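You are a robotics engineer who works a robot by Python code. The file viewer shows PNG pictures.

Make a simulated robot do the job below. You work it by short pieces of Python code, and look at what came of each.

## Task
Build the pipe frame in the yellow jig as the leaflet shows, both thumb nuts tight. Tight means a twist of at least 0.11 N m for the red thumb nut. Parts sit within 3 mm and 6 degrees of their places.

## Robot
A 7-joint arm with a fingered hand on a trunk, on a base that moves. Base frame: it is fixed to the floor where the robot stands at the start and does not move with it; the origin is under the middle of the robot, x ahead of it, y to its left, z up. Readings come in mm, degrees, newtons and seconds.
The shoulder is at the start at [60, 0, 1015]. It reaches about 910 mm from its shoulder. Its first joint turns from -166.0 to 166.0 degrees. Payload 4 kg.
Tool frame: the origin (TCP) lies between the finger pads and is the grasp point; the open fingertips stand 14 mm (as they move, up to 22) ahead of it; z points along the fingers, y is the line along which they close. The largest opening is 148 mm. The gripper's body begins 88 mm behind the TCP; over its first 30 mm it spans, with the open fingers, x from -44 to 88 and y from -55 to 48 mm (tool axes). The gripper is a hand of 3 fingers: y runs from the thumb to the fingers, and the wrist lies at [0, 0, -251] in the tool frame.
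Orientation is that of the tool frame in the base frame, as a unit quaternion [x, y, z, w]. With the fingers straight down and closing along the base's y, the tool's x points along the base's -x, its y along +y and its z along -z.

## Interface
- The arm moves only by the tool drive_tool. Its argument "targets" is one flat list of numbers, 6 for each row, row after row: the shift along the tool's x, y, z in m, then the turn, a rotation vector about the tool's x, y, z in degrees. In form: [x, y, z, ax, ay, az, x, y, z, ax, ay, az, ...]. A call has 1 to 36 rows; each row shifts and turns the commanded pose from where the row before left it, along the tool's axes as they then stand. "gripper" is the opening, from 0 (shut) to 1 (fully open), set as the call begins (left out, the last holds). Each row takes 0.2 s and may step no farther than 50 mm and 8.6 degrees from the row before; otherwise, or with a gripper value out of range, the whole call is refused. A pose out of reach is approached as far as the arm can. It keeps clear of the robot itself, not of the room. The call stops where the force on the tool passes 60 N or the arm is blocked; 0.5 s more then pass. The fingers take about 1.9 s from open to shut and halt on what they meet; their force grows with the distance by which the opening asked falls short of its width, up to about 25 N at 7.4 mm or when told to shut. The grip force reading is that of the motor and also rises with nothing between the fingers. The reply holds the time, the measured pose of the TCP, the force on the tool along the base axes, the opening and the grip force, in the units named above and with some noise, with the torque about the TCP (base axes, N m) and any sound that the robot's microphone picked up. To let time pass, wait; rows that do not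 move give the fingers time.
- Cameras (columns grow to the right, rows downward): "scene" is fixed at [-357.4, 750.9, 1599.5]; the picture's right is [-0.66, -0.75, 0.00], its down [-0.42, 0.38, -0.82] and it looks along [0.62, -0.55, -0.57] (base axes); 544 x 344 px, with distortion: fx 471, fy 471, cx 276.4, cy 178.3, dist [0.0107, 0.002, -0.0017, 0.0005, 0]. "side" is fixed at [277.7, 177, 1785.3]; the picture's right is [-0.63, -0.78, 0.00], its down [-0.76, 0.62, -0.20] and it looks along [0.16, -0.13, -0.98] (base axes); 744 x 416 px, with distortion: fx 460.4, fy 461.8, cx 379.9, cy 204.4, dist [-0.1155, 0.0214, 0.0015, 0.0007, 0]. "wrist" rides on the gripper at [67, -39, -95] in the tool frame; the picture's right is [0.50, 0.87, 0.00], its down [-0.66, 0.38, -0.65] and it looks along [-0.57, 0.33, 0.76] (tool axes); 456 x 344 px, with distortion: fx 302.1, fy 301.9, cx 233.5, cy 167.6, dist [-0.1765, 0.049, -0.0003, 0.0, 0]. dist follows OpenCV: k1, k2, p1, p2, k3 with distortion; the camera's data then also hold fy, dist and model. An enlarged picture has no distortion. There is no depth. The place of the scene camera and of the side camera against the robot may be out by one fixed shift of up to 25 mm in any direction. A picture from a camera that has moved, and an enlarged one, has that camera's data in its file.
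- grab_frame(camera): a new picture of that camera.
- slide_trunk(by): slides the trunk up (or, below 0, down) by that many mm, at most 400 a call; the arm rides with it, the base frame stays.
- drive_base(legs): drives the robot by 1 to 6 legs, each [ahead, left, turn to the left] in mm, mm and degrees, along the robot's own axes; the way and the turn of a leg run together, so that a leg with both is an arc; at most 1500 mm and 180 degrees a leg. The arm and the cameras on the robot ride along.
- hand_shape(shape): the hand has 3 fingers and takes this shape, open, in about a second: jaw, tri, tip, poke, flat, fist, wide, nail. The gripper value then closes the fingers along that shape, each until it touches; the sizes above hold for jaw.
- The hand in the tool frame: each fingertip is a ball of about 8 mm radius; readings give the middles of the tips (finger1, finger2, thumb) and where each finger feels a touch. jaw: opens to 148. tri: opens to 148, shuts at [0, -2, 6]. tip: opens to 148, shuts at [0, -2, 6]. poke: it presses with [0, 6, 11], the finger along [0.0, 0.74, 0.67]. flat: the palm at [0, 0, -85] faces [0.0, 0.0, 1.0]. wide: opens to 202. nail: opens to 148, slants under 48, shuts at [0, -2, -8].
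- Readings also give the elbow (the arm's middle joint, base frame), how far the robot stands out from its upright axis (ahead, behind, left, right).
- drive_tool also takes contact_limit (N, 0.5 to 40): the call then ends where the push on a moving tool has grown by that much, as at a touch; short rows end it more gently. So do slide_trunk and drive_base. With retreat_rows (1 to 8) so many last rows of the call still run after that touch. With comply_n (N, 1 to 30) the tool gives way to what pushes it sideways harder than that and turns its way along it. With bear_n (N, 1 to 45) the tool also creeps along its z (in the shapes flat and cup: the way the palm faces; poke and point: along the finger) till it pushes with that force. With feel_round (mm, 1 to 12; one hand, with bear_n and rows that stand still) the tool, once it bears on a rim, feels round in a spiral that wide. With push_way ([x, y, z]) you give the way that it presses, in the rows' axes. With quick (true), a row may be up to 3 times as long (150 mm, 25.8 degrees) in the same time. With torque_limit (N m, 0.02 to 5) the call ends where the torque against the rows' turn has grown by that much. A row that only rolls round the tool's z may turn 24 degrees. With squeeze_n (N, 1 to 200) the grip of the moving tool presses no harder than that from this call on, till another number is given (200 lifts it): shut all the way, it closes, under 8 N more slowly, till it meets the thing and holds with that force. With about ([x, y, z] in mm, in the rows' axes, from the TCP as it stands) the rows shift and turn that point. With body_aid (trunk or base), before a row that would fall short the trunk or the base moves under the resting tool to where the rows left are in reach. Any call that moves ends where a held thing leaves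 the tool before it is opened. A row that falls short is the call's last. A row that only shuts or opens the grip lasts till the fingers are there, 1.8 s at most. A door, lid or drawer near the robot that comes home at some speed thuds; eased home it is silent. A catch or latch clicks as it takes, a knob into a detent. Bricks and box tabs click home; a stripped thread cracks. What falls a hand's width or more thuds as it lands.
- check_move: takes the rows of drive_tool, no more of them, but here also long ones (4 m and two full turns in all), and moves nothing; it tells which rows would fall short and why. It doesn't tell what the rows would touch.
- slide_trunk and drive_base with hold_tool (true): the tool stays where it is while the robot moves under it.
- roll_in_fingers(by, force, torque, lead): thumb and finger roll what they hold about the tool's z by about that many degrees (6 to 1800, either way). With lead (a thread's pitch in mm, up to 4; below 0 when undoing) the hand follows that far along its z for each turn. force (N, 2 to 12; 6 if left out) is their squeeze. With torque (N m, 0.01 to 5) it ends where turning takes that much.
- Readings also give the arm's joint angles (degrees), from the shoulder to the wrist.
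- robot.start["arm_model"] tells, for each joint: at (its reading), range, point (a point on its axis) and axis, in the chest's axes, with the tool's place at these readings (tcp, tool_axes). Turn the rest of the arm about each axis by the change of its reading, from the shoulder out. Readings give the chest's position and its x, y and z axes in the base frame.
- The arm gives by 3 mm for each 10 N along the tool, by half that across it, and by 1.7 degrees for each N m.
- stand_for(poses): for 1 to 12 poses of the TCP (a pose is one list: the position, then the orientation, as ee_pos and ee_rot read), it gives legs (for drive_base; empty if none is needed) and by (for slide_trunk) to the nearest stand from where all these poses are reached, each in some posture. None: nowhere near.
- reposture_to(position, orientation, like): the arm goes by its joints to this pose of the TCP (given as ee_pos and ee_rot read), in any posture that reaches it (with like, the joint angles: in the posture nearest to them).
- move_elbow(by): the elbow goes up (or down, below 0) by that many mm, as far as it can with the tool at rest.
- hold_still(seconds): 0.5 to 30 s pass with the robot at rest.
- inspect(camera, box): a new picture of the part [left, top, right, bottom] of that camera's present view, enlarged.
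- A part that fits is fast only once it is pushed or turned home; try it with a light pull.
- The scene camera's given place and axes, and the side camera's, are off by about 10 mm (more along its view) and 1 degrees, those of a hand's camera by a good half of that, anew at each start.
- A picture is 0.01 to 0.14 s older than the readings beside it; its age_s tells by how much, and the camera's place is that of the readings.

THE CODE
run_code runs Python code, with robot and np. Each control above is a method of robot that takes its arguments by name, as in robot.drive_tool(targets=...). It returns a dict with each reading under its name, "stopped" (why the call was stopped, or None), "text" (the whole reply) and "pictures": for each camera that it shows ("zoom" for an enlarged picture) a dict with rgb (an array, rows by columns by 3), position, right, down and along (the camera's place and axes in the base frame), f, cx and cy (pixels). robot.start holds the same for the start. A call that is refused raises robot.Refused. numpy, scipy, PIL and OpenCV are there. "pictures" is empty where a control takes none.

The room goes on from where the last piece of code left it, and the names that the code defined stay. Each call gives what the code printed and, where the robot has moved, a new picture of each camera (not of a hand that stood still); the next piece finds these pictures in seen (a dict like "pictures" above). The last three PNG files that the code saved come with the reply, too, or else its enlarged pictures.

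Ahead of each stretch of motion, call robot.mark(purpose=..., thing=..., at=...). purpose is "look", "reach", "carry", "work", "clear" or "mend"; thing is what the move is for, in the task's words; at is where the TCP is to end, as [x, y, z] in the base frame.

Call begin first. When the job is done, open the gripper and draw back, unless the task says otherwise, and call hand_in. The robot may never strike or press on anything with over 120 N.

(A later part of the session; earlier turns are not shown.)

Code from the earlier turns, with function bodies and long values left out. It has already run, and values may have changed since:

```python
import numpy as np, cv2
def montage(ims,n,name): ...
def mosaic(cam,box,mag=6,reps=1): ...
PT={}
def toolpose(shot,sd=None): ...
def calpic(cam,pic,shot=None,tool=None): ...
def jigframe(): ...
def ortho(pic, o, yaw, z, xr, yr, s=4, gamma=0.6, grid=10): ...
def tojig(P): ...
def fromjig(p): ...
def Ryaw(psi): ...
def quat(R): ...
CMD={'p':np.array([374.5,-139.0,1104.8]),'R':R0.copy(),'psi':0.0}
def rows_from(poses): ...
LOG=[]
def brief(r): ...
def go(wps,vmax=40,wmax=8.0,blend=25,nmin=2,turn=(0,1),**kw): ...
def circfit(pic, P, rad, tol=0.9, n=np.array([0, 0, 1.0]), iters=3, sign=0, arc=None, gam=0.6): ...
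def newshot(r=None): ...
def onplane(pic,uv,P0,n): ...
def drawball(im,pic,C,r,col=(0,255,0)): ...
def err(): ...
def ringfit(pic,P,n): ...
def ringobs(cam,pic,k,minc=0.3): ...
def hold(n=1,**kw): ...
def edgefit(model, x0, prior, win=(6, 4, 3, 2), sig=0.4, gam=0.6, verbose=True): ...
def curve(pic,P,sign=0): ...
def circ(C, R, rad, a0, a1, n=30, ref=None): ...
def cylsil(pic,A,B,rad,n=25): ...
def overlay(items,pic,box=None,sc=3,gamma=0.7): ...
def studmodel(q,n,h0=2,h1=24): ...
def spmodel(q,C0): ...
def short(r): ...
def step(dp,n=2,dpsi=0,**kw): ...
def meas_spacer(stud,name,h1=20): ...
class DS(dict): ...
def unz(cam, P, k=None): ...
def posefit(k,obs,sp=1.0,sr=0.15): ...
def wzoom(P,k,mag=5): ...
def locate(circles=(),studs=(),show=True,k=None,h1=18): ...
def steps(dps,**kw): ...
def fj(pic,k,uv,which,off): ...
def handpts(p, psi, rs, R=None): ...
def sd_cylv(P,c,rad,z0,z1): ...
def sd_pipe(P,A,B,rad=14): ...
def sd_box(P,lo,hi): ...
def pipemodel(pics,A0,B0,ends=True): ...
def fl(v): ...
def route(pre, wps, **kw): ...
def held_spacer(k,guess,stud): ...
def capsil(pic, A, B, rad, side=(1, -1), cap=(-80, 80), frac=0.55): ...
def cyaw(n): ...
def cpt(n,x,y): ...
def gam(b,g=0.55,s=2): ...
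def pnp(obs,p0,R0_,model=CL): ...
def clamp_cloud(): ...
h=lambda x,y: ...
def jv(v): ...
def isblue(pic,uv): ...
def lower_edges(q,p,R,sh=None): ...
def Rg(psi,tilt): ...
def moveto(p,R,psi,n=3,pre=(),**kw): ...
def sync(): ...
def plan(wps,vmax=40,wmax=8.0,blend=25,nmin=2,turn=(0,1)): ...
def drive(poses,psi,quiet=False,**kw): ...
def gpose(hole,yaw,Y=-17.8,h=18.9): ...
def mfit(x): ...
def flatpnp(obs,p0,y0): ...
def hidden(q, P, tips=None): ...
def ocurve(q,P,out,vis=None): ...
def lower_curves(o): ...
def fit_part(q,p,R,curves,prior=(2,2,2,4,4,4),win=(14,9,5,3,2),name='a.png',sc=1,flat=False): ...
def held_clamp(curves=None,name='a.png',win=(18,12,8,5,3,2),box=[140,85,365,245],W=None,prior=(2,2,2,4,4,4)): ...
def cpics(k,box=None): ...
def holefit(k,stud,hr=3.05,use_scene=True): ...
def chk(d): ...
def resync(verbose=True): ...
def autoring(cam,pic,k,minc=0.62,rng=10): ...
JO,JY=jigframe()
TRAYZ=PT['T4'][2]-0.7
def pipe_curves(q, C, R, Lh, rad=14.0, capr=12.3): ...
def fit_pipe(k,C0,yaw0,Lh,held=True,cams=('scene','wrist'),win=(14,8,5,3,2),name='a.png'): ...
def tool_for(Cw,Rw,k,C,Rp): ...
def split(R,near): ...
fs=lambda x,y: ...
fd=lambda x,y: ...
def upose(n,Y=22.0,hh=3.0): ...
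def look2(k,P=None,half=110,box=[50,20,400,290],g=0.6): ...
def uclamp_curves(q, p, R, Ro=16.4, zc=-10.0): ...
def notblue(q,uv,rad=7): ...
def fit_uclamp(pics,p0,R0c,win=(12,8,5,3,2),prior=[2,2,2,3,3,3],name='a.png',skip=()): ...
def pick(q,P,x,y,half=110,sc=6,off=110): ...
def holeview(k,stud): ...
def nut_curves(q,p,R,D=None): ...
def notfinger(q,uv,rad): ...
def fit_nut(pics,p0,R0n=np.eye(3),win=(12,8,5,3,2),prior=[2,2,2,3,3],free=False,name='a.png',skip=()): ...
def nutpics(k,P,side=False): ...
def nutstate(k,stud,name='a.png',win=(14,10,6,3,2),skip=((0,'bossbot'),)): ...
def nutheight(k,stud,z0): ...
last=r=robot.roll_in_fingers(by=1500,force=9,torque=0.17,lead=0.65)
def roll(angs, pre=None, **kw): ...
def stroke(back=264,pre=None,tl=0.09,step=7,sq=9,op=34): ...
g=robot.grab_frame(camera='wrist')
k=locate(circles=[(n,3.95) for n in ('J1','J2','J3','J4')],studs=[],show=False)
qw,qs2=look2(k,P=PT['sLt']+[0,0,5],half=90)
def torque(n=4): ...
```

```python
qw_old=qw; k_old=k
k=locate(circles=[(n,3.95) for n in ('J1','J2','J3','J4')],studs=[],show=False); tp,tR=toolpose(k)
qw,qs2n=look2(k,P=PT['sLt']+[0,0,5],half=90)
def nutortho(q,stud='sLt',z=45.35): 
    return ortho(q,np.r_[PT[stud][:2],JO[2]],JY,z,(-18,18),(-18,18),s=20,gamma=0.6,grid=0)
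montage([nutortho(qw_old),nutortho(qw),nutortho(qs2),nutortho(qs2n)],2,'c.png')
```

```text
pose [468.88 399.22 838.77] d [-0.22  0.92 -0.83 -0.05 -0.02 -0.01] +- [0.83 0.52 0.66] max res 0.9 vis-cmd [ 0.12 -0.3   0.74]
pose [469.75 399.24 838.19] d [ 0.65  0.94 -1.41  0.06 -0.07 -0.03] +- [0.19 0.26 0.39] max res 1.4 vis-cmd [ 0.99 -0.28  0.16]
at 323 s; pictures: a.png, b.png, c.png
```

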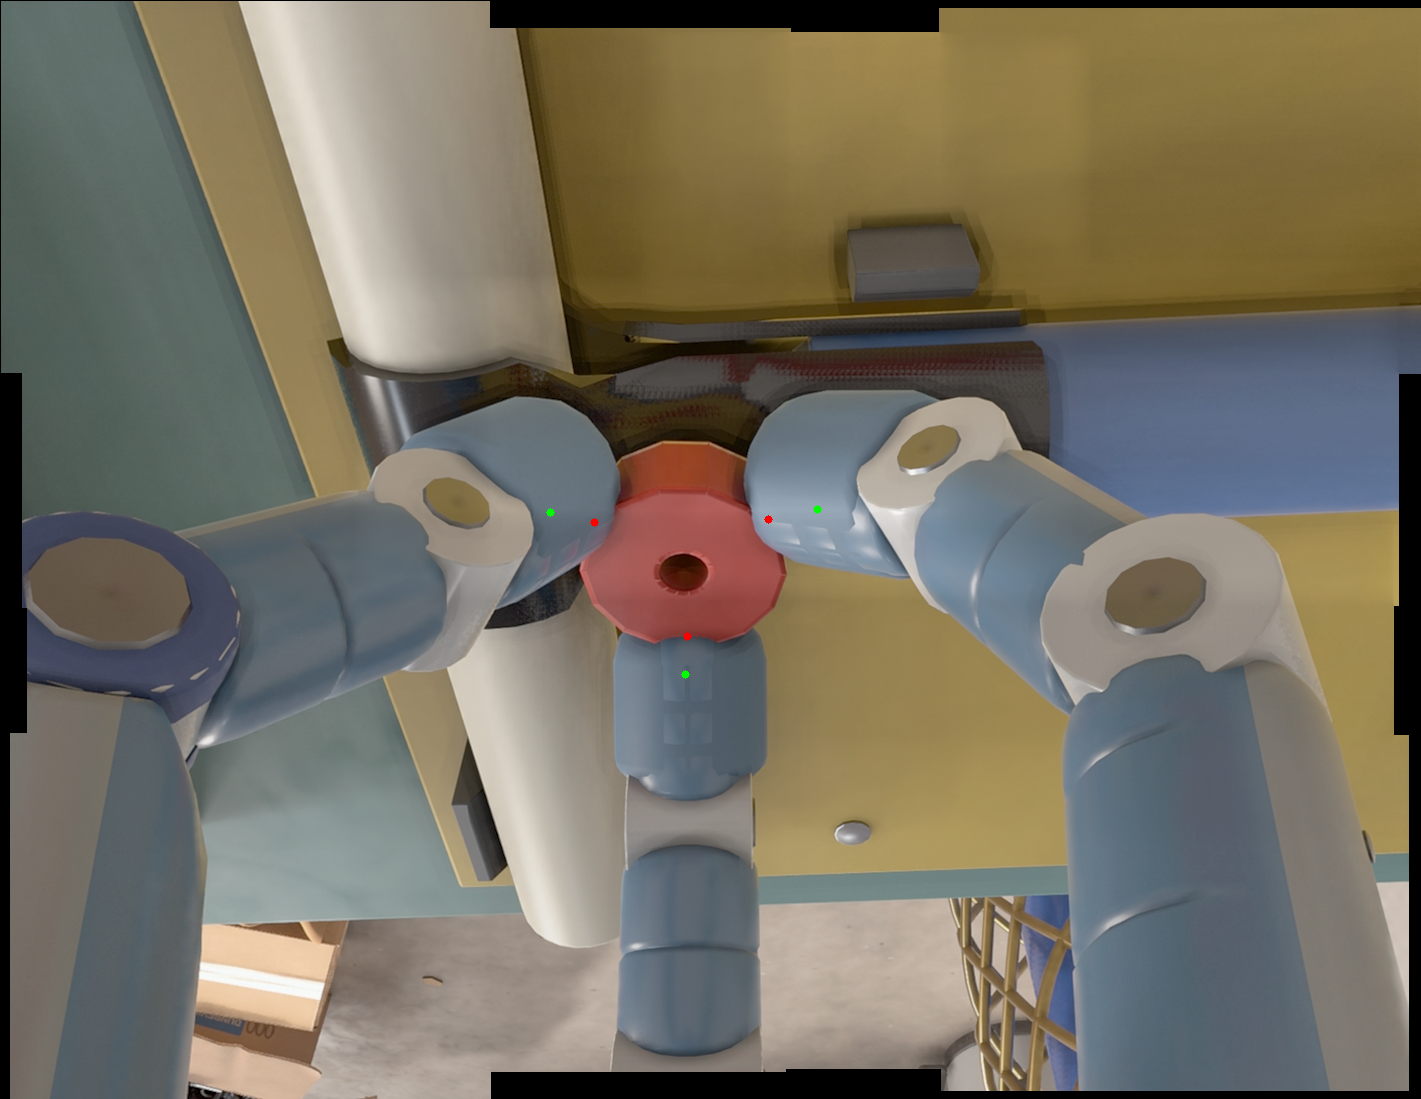

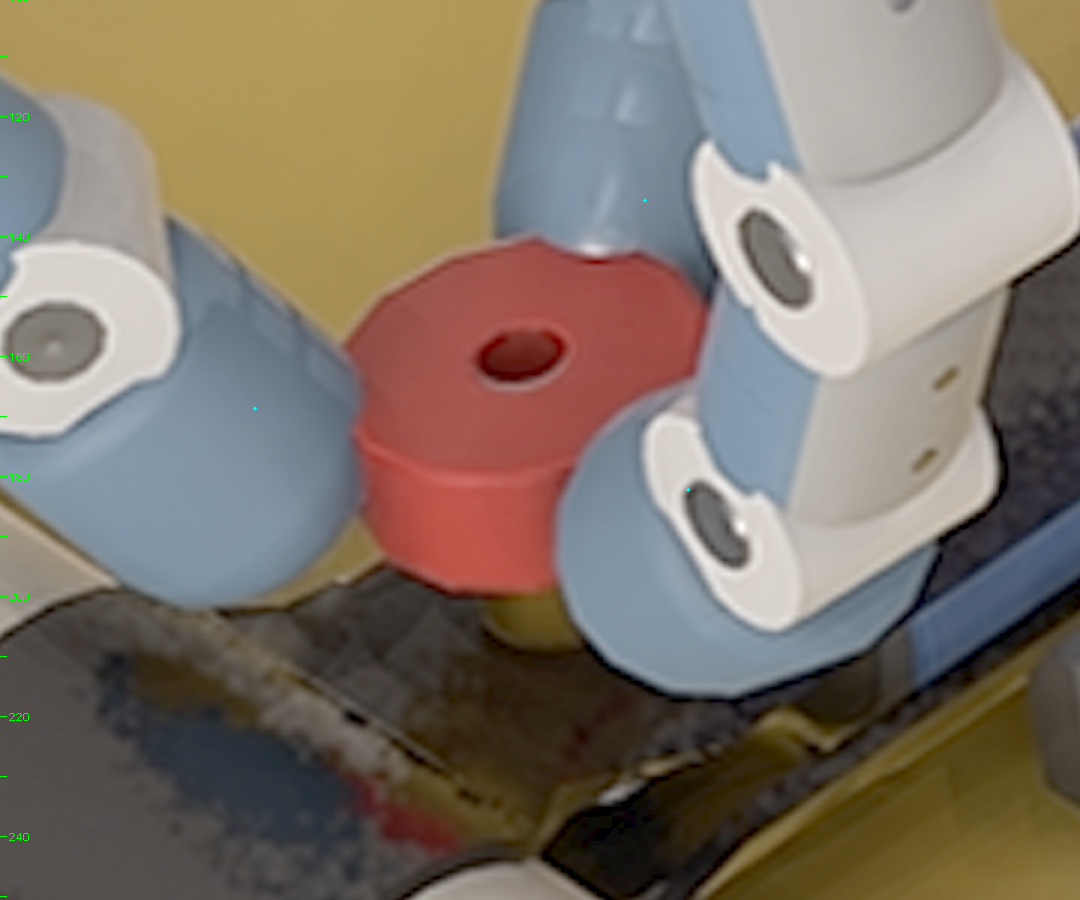

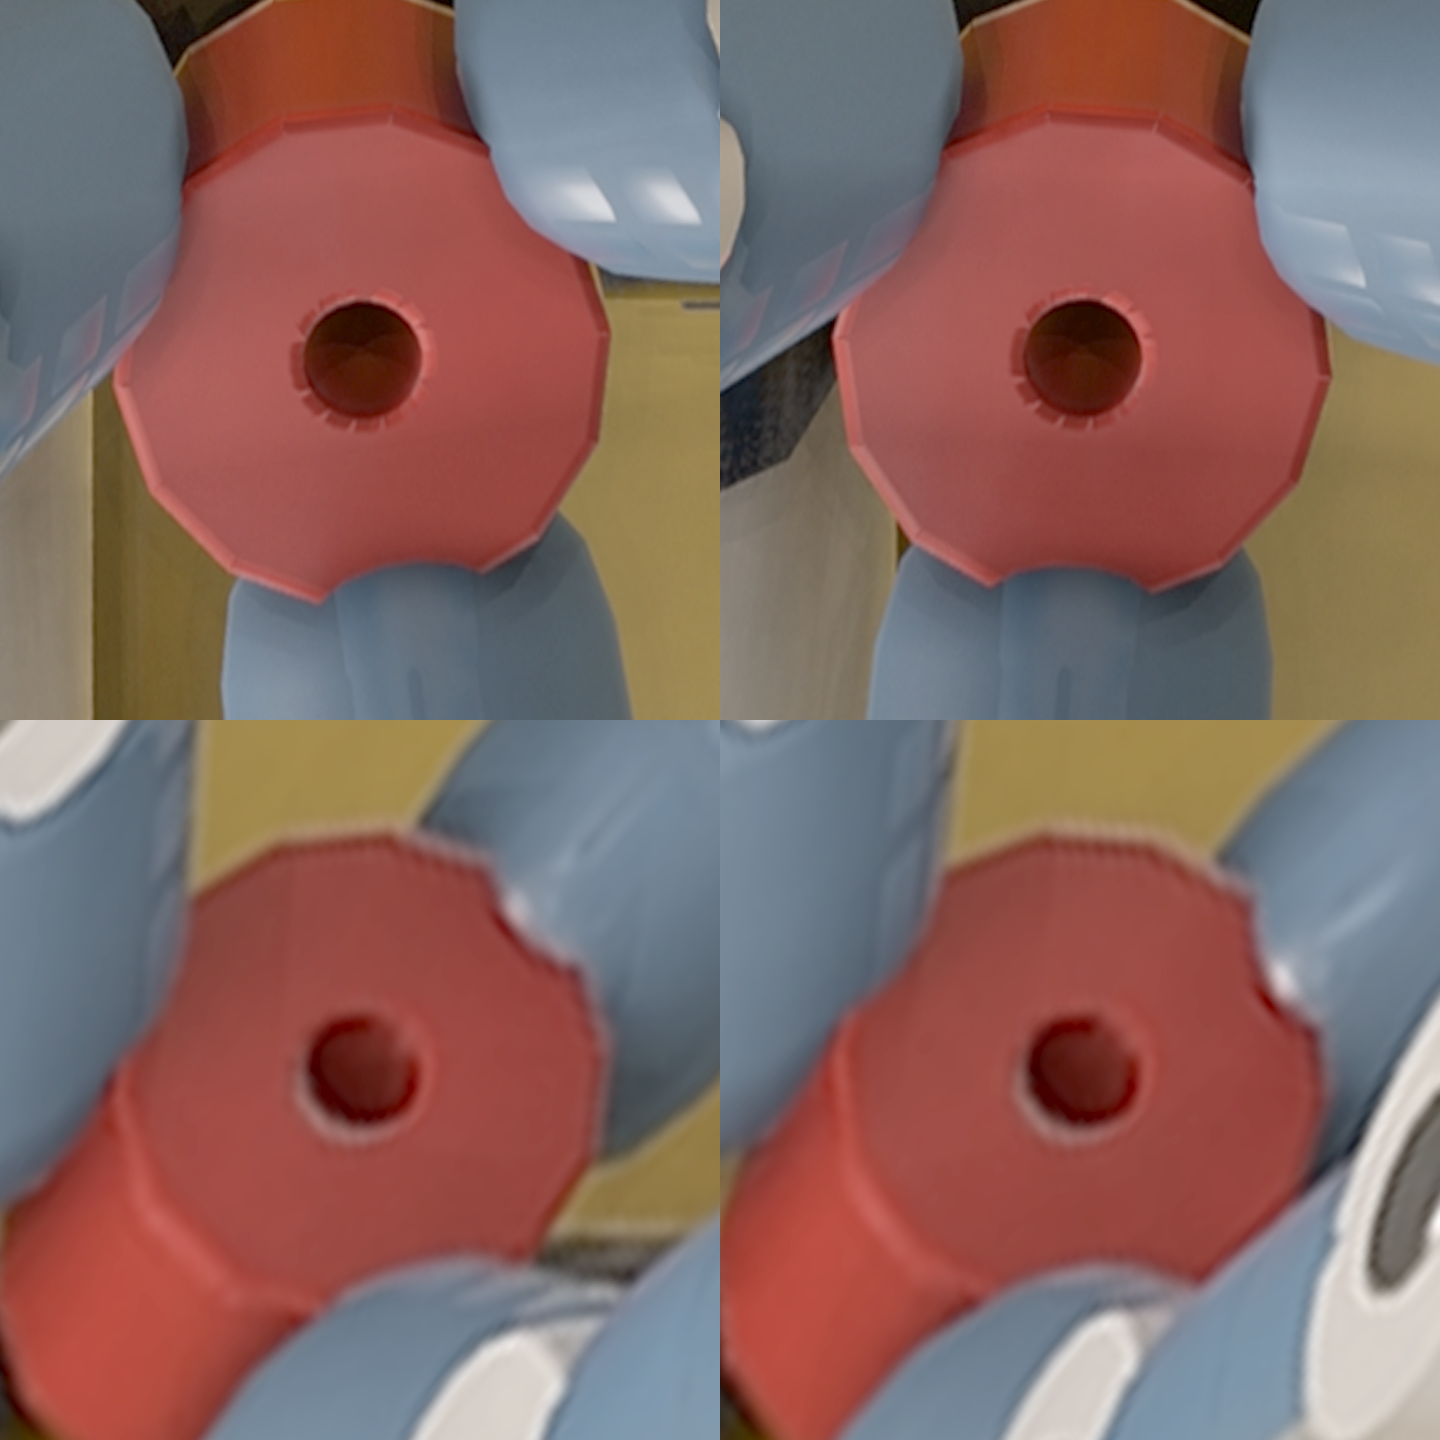

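```python
r=roll([4,4,4,4,4,4],pre=[-0.3,0,-0.5],torque_limit=0.09,squeeze_n=12)
torque(4)
qw_old=qw; qs2=qs2n
k=locate(circles=[(n,3.95) for n in ('J1','J2','J3','J4')],studs=[],show=False); tp,tR=toolpose(k)
u=unz('wrist',PT['sLt']+[0,0,13],k); qw=calpic('wrist',mosaic('wrist',[u[0]-55,u[1]-55,u[0]+55,u[1]+45],mag=6),k)
montage([nutortho(qw_old),nutortho(qw)],2,'c.png')
```

```text
stopped None | pos [469.7, 398.4, 838.4] cmd [468.47 399.52 837.53] | F [1.1, 0.8, -0.2] | w 21.7 g 11.5 | tips [[15.2, 7.9, 5.9], [-14.9, 9.4, 5.0], [-0.1, -17.5, 4.2]] touch [[10.7, 4.8, 5.9], [-11.1, 5.8, 5.1], [0.5, -12.8, 4.9]]
torque [0.04, 0.01, 0.13] psi -226.7 j7 166.1
torque [0.13, 0.16, 0.17, 0.19] mean 0.163 F [1.34, 1.45, -0.17] g 11.4
pose [469.39 398.7  837.93] d [-0.21  0.5  -0.57 -0.03 -0.02 -0.  ] +- [0.81 0.5  0.64] max res 0.6 vis-cmd [ 0.93 -0.82  0.4 ]
pose [469.19 398.8  838.06] d [-0.41  0.6  -0.44 -0.02 -0.01 -0.02] +- [0.27 0.29 0.39] max res 0.6 vis-cmd [ 0.73 -0.72  0.53]
at 327 s; pictures: scene, wrist, side, c.png
```

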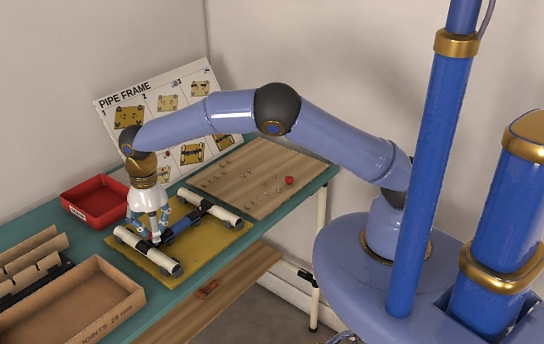

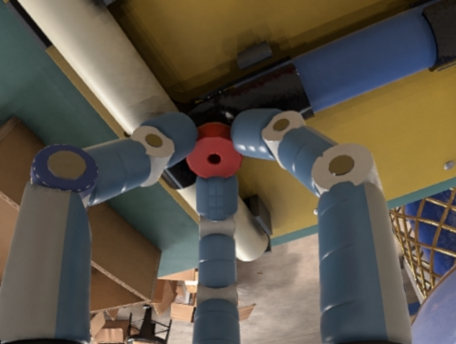

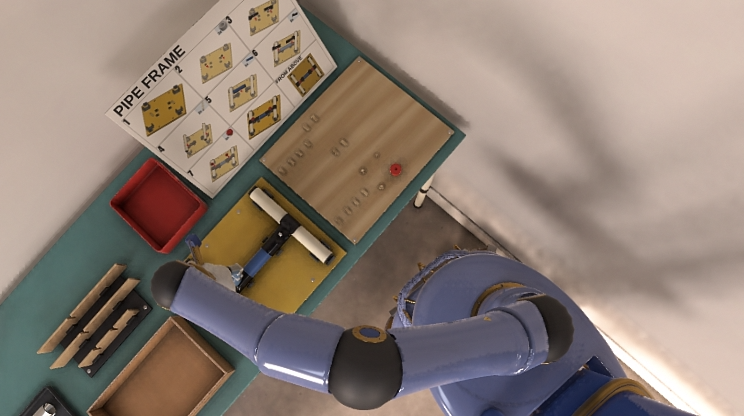

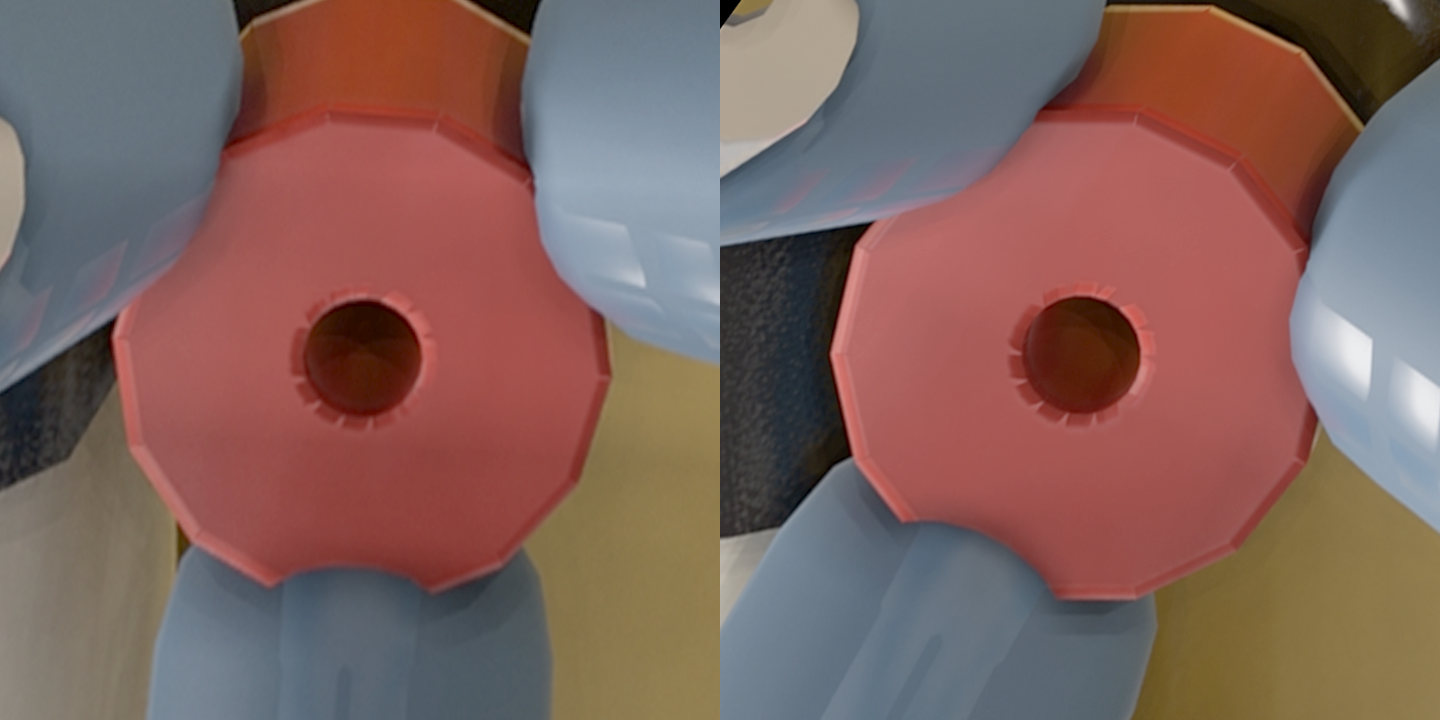

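```python
r=roll([2,2])
torque(6)
```

```text
stopped None | pos [469.8, 398.4, 838.6] cmd [468.47 399.52 837.53] | F [-0.6, -0.3, -0.3] | w 21.1 g 12.4 | tips [[15.2, 7.9, 5.9], [-16.0, 7.3, 4.7], [-0.1, -17.5, 4.2]] touch [[10.4, 6.1, 5.5], [-10.8, 5.6, 4.9], [0.2, -13.2, 4.3]]
torque [0.0, 0.02, 0.14] psi -230.6 j7 169.6
torque [0.19, 0.17, 0.17, 0.17, 0.16, 0.2] mean 0.177 F [0.04, -0.88, 0.22] g 11.9
at 330 s; pictures: scene, wrist, side
```

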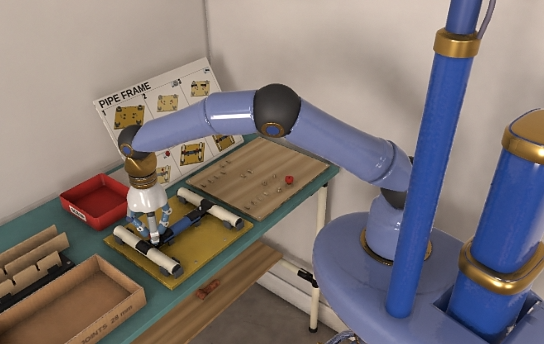

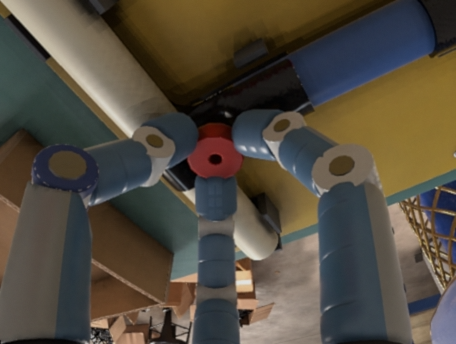

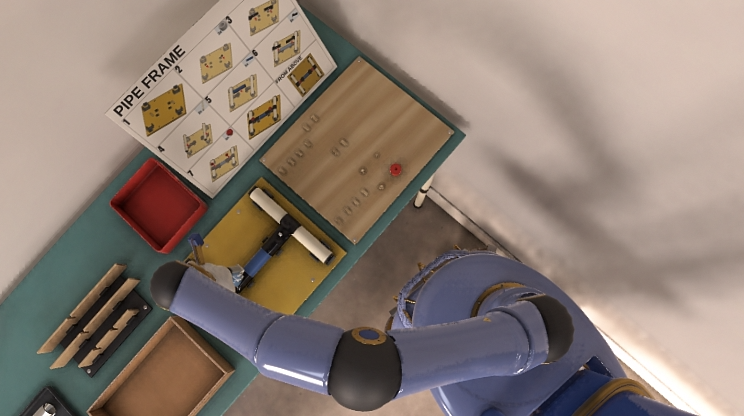

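```python
robot.mark(purpose="clear",thing="first red thumb nut",at=list(CMD['p']+[0,0,28]))
r=steps([[0,0,0],[0,0,0.5],[0,0,2],[0,0,7],[0,0,12]],gripper=42/148,squeeze_n=7)
PT['nutA']=PT['nutA']+np.array([0.2,-0.3,-0.1])
GN=PT['nutA'].copy(); GN[2]=TRAYZ+24.3
robot.mark(purpose="reach",thing="second red thumb nut",at=list(GN))
p0=CMD['p'].copy(); CMD['psi']=split(CMD['R'],-231)[0]
r=route([],[np.r_[p0[:2],874],np.r_[GN[:2],866],(GN+[0,0,22],-40,0)],vmax=36,blend=18,turn=(0.01,0.95),wmax=8.3)
k=locate(circles=[('nutA',2.88)],studs=[],show=False); tp,tR=toolpose(k)
print('nut in tool',tR.T@(PT['nutA']-tp),'h',tp[2]-TRAYZ)
pA,RA,_=fit_nut(nutpics(k,PT['nutA']),PT['nutA'],prior=[2,2,2,.01,.01],name='a.png',skip=((0,'bossbot'),)); print('in tool',tR.T@(pA-tp),pA-PT['nutA'])
```

```text
stopped None | pos [469.0, 398.2, 860.2] cmd [468.47 399.52 859.03] | F [0.4, 0.1, 0.9] | w 41.7 g 0.1 | tips [[24.7, 13.6, 5.8], [-24.3, 13.6, 6.4], [0.1, -28.3, 6.8]] touch None
26 rows
stopped None | pos [452.2, -32.2, 834.6] cmd [454.42 -30.64 832.57] | F [-0.1, -0.1, 0.0] | w 41.7 g 0.1 | tips [[24.7, 13.6, 5.8], [-24.3, 13.6, 6.4], [0.1, -28.3, 6.8]] touch None
joints [4.6, 22.3, 0.1, 118.2, -0.2, 39.7, -54.4]
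pose [452.88 -31.51 834.63] d [ 0.68  0.69  0.03 -0.04  0.04 -0.01] +- [0.75 0.73 0.58] max res 0.7 vis-cmd [-1.53 -0.87  2.05]
pose [453.22 -32.09 834.35] d [ 1.02  0.11 -0.25 -0.1   0.06 -0.02] +- [0.35 0.15 0.49] max res 1.0 vis-cmd [-1.2  -1.46  1.78]
nut in tool [ 0.05  1.99 27.13] h 48.079255568139274
fit [-0.08  0.09  0.02  0.   -0.  ] +- [0.04 0.02 0.06 0.01 0.01] med 0.3763412737187637
in tool [ 0.17  2.01 27.11] [-0.08  0.09  0.02]
at 339 s; pictures: scene, wrist, side, a.png
```

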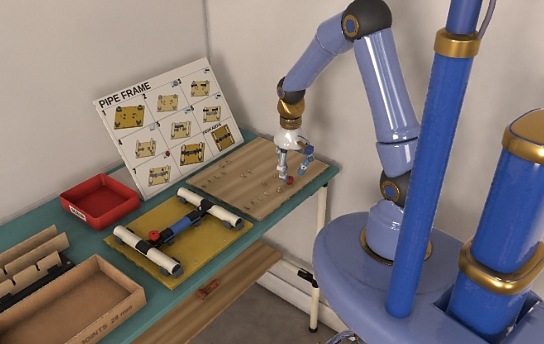

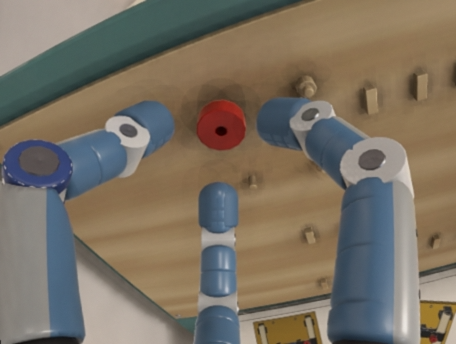

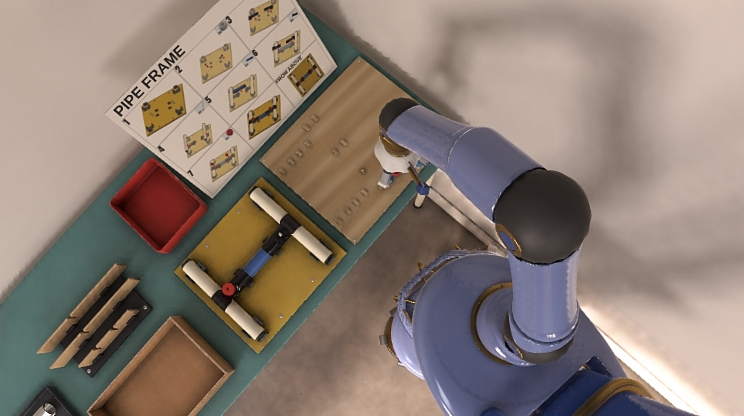

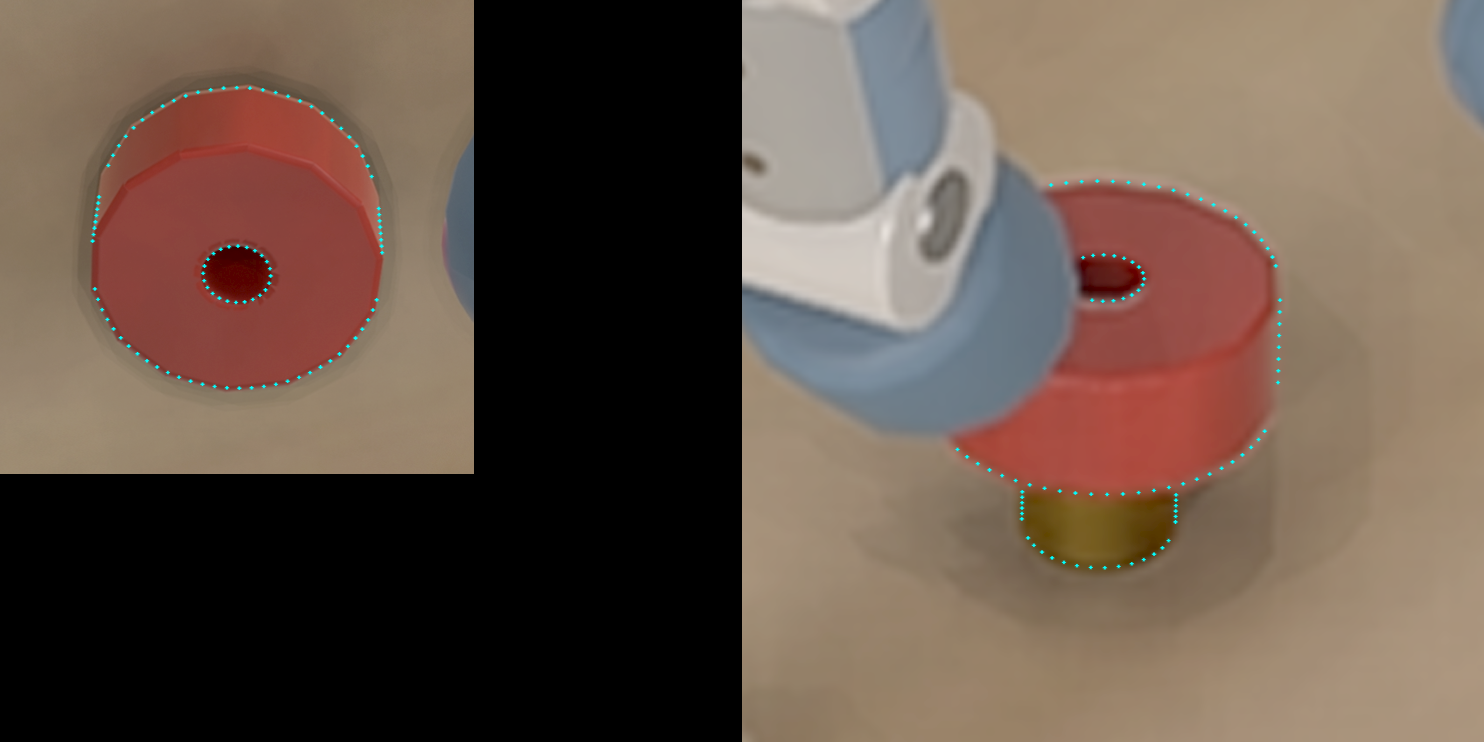

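```python
T=pA-tR@np.array([0.3,-0.6,3.3])-0.3*(tp-CMD['p'])*[1,1,0]; d=T-CMD['p']; print(d)
r=steps([d*[.6,.6,.22],d*[.4,.4,.37],d*[0,0,.24],d*[0,0,.12],d*[0,0,.05]])
k=locate(circles=[('nutA',2.88)],studs=[],show=False); tp,tR=toolpose(k)
pA,RA,_=fit_nut(nutpics(k,PT['nutA']),PT['nutA'],prior=[2,2,2,.01,.01],name='a.png',skip=((0,'bossbot'),)); print('in tool',tR.T@(pA-tp),pA-PT['nutA'])
```

```text
[  0.9    0.8  -22.04]
stopped None | pos [455.4, -30.3, 810.9] cmd [455.32 -29.83 810.53] | F [0.2, 0.3, 0.2] | w 41.7 g 0.1 | tips [[24.7, 13.6, 5.8], [-24.3, 13.6, 6.4], [0.1, -28.3, 6.8]] touch None
pose [455.47 -30.04 810.68] d [ 0.07  0.26 -0.22 -0.02  0.   -0.  ] +- [0.71 0.69 0.57] max res 0.3 vis-cmd [ 0.15 -0.21  0.14]
pose [455.26 -30.34 810.49] d [-0.14 -0.04 -0.41 -0.06  0.1  -0.02] +- [0.39 0.13 0.48] max res 0.7 vis-cmd [-0.05 -0.5  -0.05]
fit [ 0.02  0.04 -0.16  0.    0.  ] +- [0.03 0.01 0.05 0.01 0.01] med 0.4027058076638163
in tool [ 0.46 -0.71  3.44] [ 0.02  0.04 -0.16]
at 340 s; pictures: scene, wrist, side, a.png
```

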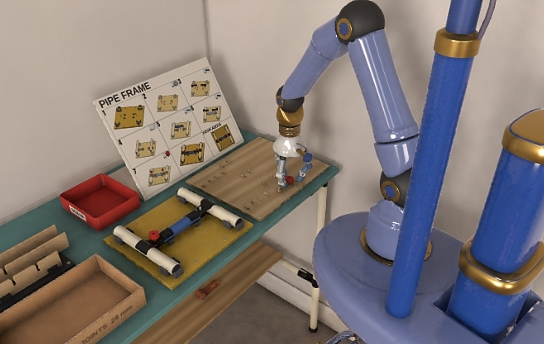

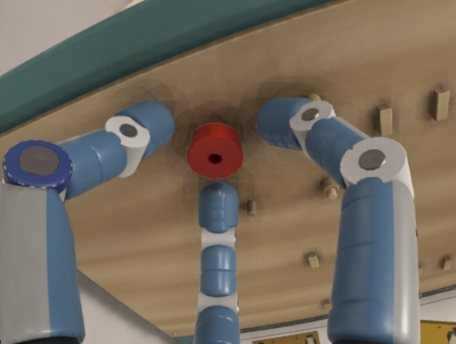

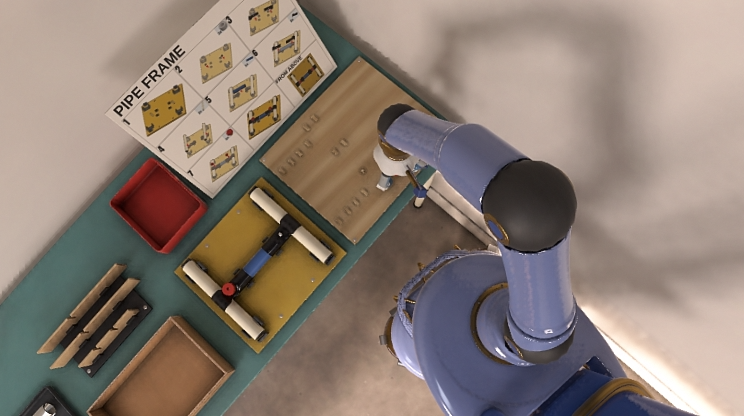

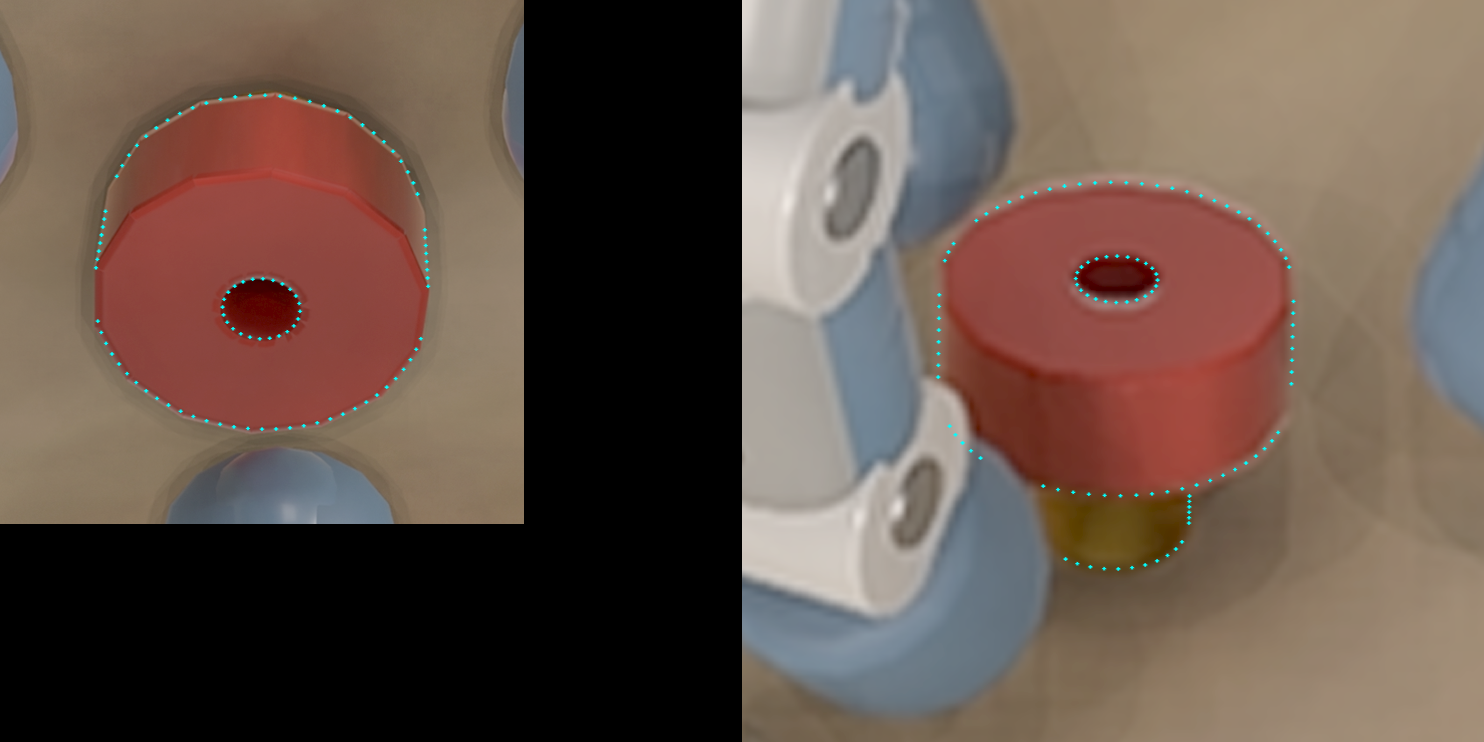

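```python
r=hold(1,quiet=True,gripper=0,squeeze_n=7); short(r)
if r['grasp_force']<4: r=hold(2,quiet=True); short(r)
assert r['grasp_force']>3.5 and 18<r['width']<25
HN={'p':np.array([0.55,-0.75,3.2]),'a':np.array([0,0,1.])}
R1=Ryaw(72); T=PT['sRt']+[0,0,5.5+21.2]-R1@HN['p']; print(T)
robot.mark(purpose="carry",thing="second red thumb nut",at=list(T-[0,0,8]))
p0=CMD['p'].copy()
r=route([[0,0,2],[0,0,6],[0,0,14]],[np.r_[p0[:2],866],np.r_[T[:2],866],(T,72,0)],vmax=30,blend=18,turn=(0.03,0.93))
k=locate(circles=[(n,3.95) for n in ('J1','J2','J3','J4')],studs=[],show=False)
p,Rn=nutstate(k,'sRt')
```

```text
stopped None | pos [455.5, -30.5, 810.6] cmd [455.32 -29.83 810.53] | F [0.17, -0.13, 0.35] | w 21.5 g 4.8 | tips [[15.9, 9.5, 5.1], [-14.8, 8.6, 5.6], [0.4, -19.1, 5.8]] touch [[11.1, 6.1, 5.0], [-10.0, 4.4, 6.2], [0.0, -12.4, 6.3]]
[495.2  250.69 850.5 ]
21 rows
stopped None | pos [495.5, 250.4, 850.0] cmd [495.2  250.69 850.5 ] | F [0.3, 0.5, -0.6] | w 21.5 g 6.3 | tips [[16.0, 9.2, 6.0], [-15.0, 8.6, 6.0], [-0.2, -17.7, 5.3]] touch [[11.7, 5.9, 6.4], [-10.4, 5.4, 6.3], [-0.1, -12.9, 5.6]]
joints [-11.3, 37.5, 26.4, 92.4, -19.5, 54.7, -117.7]
pose [495.61 250.12 850.39] d [ 0.11 -0.28  0.39  0.02  0.01  0.  ] +- [0.79 0.56 0.59] max res 0.4 vis-cmd [ 0.41 -0.58 -0.11]
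pose [495.49 250.47 850.43] d [-0.01  0.07  0.43  0.13  0.    0.02] +- [0.16 0.09 0.14] max res 0.9 vis-cmd [ 0.29 -0.22 -0.08]
fit [-0.15 -0.02  0.7   1.13  0.94] +- [0.01 0.03 0.03 0.15 0.19] med 0.2810442543479368
nut top in tool [ 0.61 -0.61  2.5 ] axis in tool (deg) [-0.78  1.24] | top jig [  0.09 -76.21  59.3 ] bottom-stud (jig) [-0.16  0.16  6.13] lean x,y deg [ 0.71 -1.15]
at 347 s; pictures: scene, wrist, side, a.png
```

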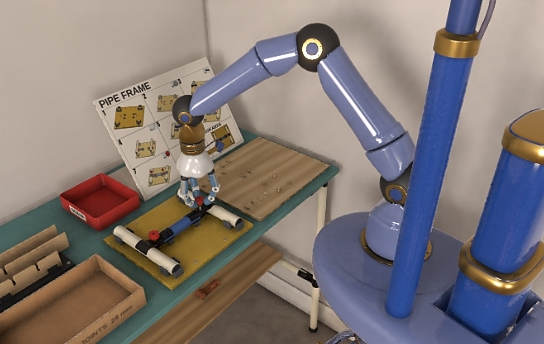

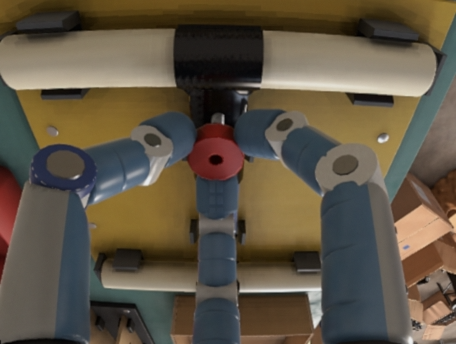

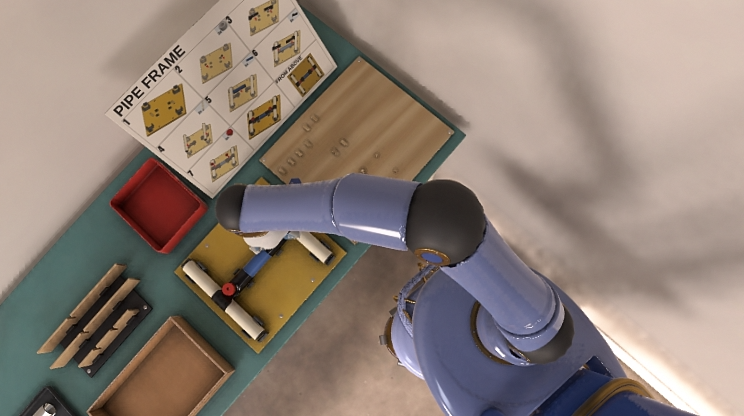

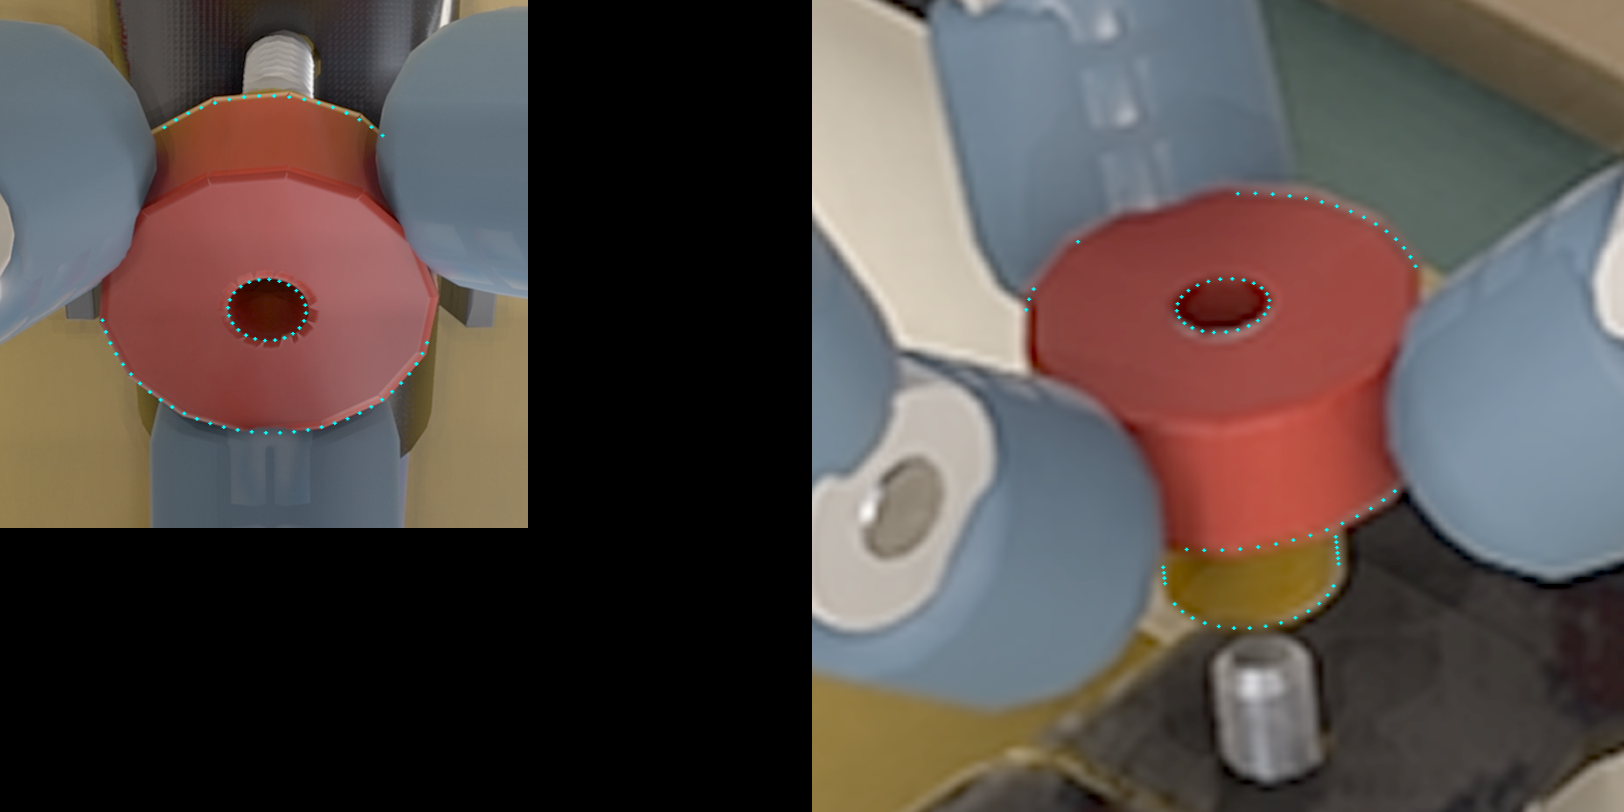

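```python
HN['p']=np.array([0.61,-0.65,2.6]); HN['a']=np.array([-0.008,0.012,1.])
r=steps([[0,0,-1.5],[0,0,-1.8],[0,0,-1.5],[0,0,-1.2],[0,0,-1.1],[0,0,-1.0],[0,0,-0.8],[0,0,-0.7]],contact_limit=2.5)
if r['stopped']: resync()
k=locate(circles=[(n,3.95) for n in ('J1','J2','J3','J4')],studs=[],show=False)
p,Rn=nutstate(k,'sRt')
```

```text
stopped stopped in row 8: the force on the tool changed by as much as was asked; the commanded pose now lies on the row's line, as far along as the tool got | pos [494.7, 251.2, 841.3] cmd [494.7 251.2 841.3] | F [-1.5, 0.6, -2.5] | w 22.2 g 7.3 | tips [[15.9, 9.1, 5.6], [-15.0, 8.6, 6.0], [-0.2, -17.7, 5.3]] touch [[11.2, 6.4, 5.0], [-9.8, 5.2, 5.9], [0.2, -11.7, 4.8]]
   > stopped in row 8: the force on the tool changed by as much as was asked; the commanded pose now lies on the row's line, as far along as the tool got
resync [ 0.81 -1.01  2.42] [0.07 0.1  0.24] rms 0.36
pose [495.05 250.9  842.07] d [ 0.35 -0.3   0.77  0.02  0.03 -0.  ] +- [0.81 0.57 0.62] max res 0.8 vis-cmd [-0.47  0.72 -1.65]
pose [495.69 250.83 841.93] d [ 0.99 -0.37  0.63  0.05 -0.1   0.03] +- [0.16 0.09 0.14] max res 1.0 vis-cmd [ 0.18  0.64 -1.79]
fit [-0.36 -0.12  0.01  0.66  0.61] +- [0.02 0.03 0.03 0.16 0.2 ] med 0.32084609178464996
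nut top in tool [ 0.84 -0.35  2.59] axis in tool (deg) [-0.89  1.47] | top jig [  0.02 -75.97  50.71] bottom-stud (jig) [-0.24  0.5  -2.46] lean x,y deg [ 0.72 -1.41]
at 349 s; pictures: scene, wrist, side, a.png
```

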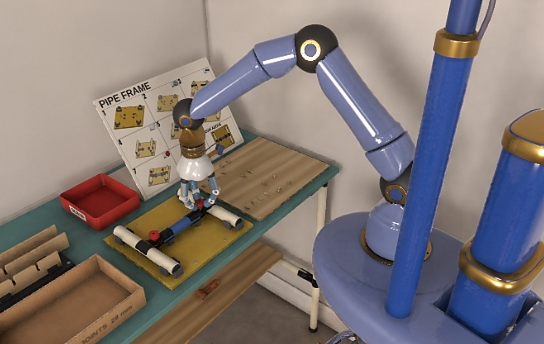

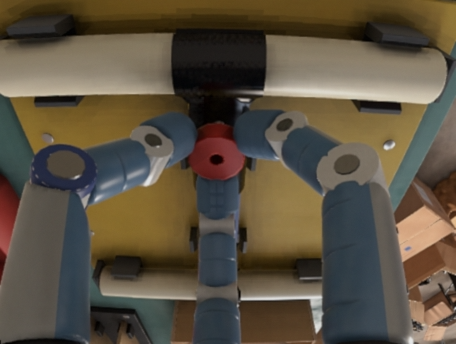

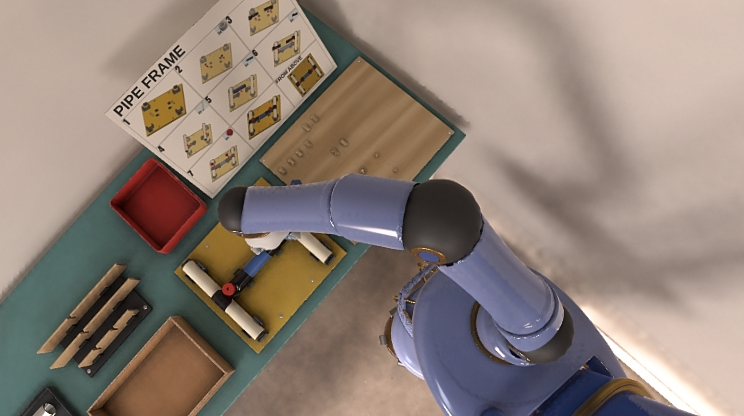

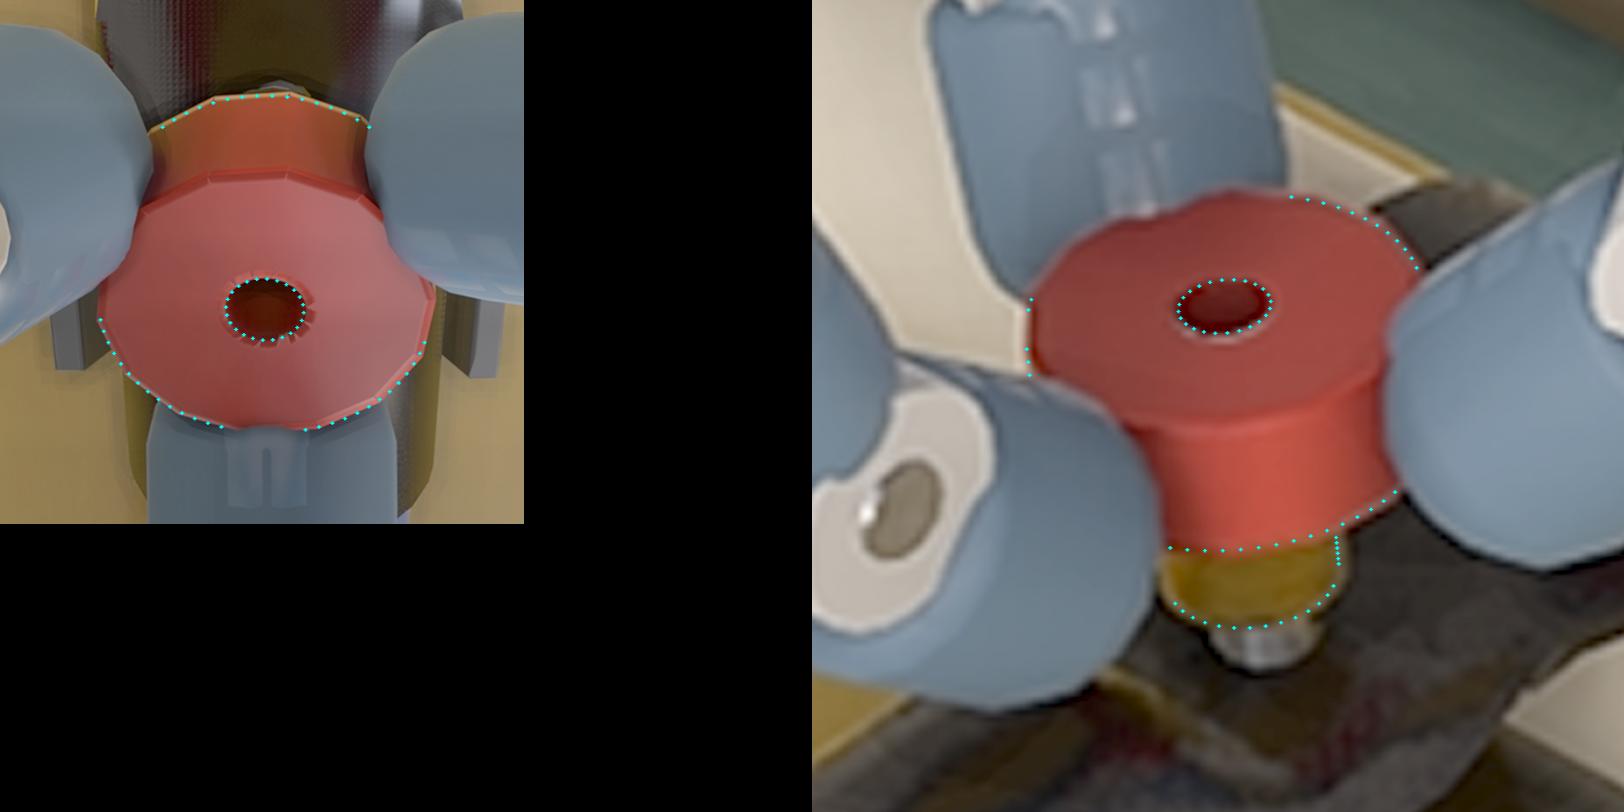

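```python
robot.mark(purpose="work",thing="second red thumb nut",at=[495.7,250.0,838.0])
CMD['psi']=split(CMD['R'],72)[0]; print(CMD['psi'],split(CMD['R'],72))
def prof(total,mx=24):
    a=[8,16]; n=int(np.ceil((total-48)/mx)); return a+[(total-48)/n]*n+a[::-1]
r=roll(prof(312),pre=[0.15,-0.1,841.4-CMD['p'][2]],torque_limit=0.09)
k=locate(circles=[(n,3.95) for n in ('J1','J2','J3','J4')],studs=[],show=False)
def nutz(k,stud,z0):
    # height of the nut's top from the fixed camera alone, the nut being on the stud's axis
    P=PT[stud].copy(); P[2]=JO[2]+z0; u=unz('scene',P); q=calpic('scene',mosaic('scene',[u[0]-45,u[1]-28,u[0]+45,u[1]+28],reps=4))
    p,R,_=fit_nut([q],P,prior=[.02,.02,2,.02,.02],name='a.png',win=(4,3,2)); print('nut top jig',tojig(p)); return p
p=nutz(k,'sRt',49.85)
```

```text
72.10293711068925 (np.float64(72.10293711068925), array([-0.02,  0.03,  0.  ]))
stopped None | pos [495.8, 250.3, 841.4] cmd [495.66 250.09 841.4 ] | F [-0.1, -1.0, 0.8] | w 22.2 g 4.8 | tips [[15.9, 9.1, 5.6], [-15.7, 8.9, 5.8], [-0.2, -17.7, 5.3]] touch [[11.2, 5.9, 5.4], [-10.0, 4.9, 5.2], [-0.5, -11.5, 5.3]]
torque [0.0, -0.04, 0.0] psi -240.1 j7 154.6
pose [495.76 250.66 841.11] d [-0.04  0.36 -0.29  0.01 -0.02 -0.02] +- [0.78 0.55 0.58] max res 0.6 vis-cmd [ 0.09  0.58 -0.29]
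pose [495.46 250.71 841.27] d [-0.34  0.41 -0.13 -0.02  0.01 -0.01] +- [0.16 0.25 0.35] max res 0.7 vis-cmd [-0.2   0.62 -0.13]
fit [ 0.    0.   -0.74 -0.   -0.  ] +- [0.02 0.02 0.16 0.02 0.02] med 0.07813568540856208
nut top jig [ -0.   -75.94  49.11]
at 352 s; pictures: scene, wrist, side, a.png
```

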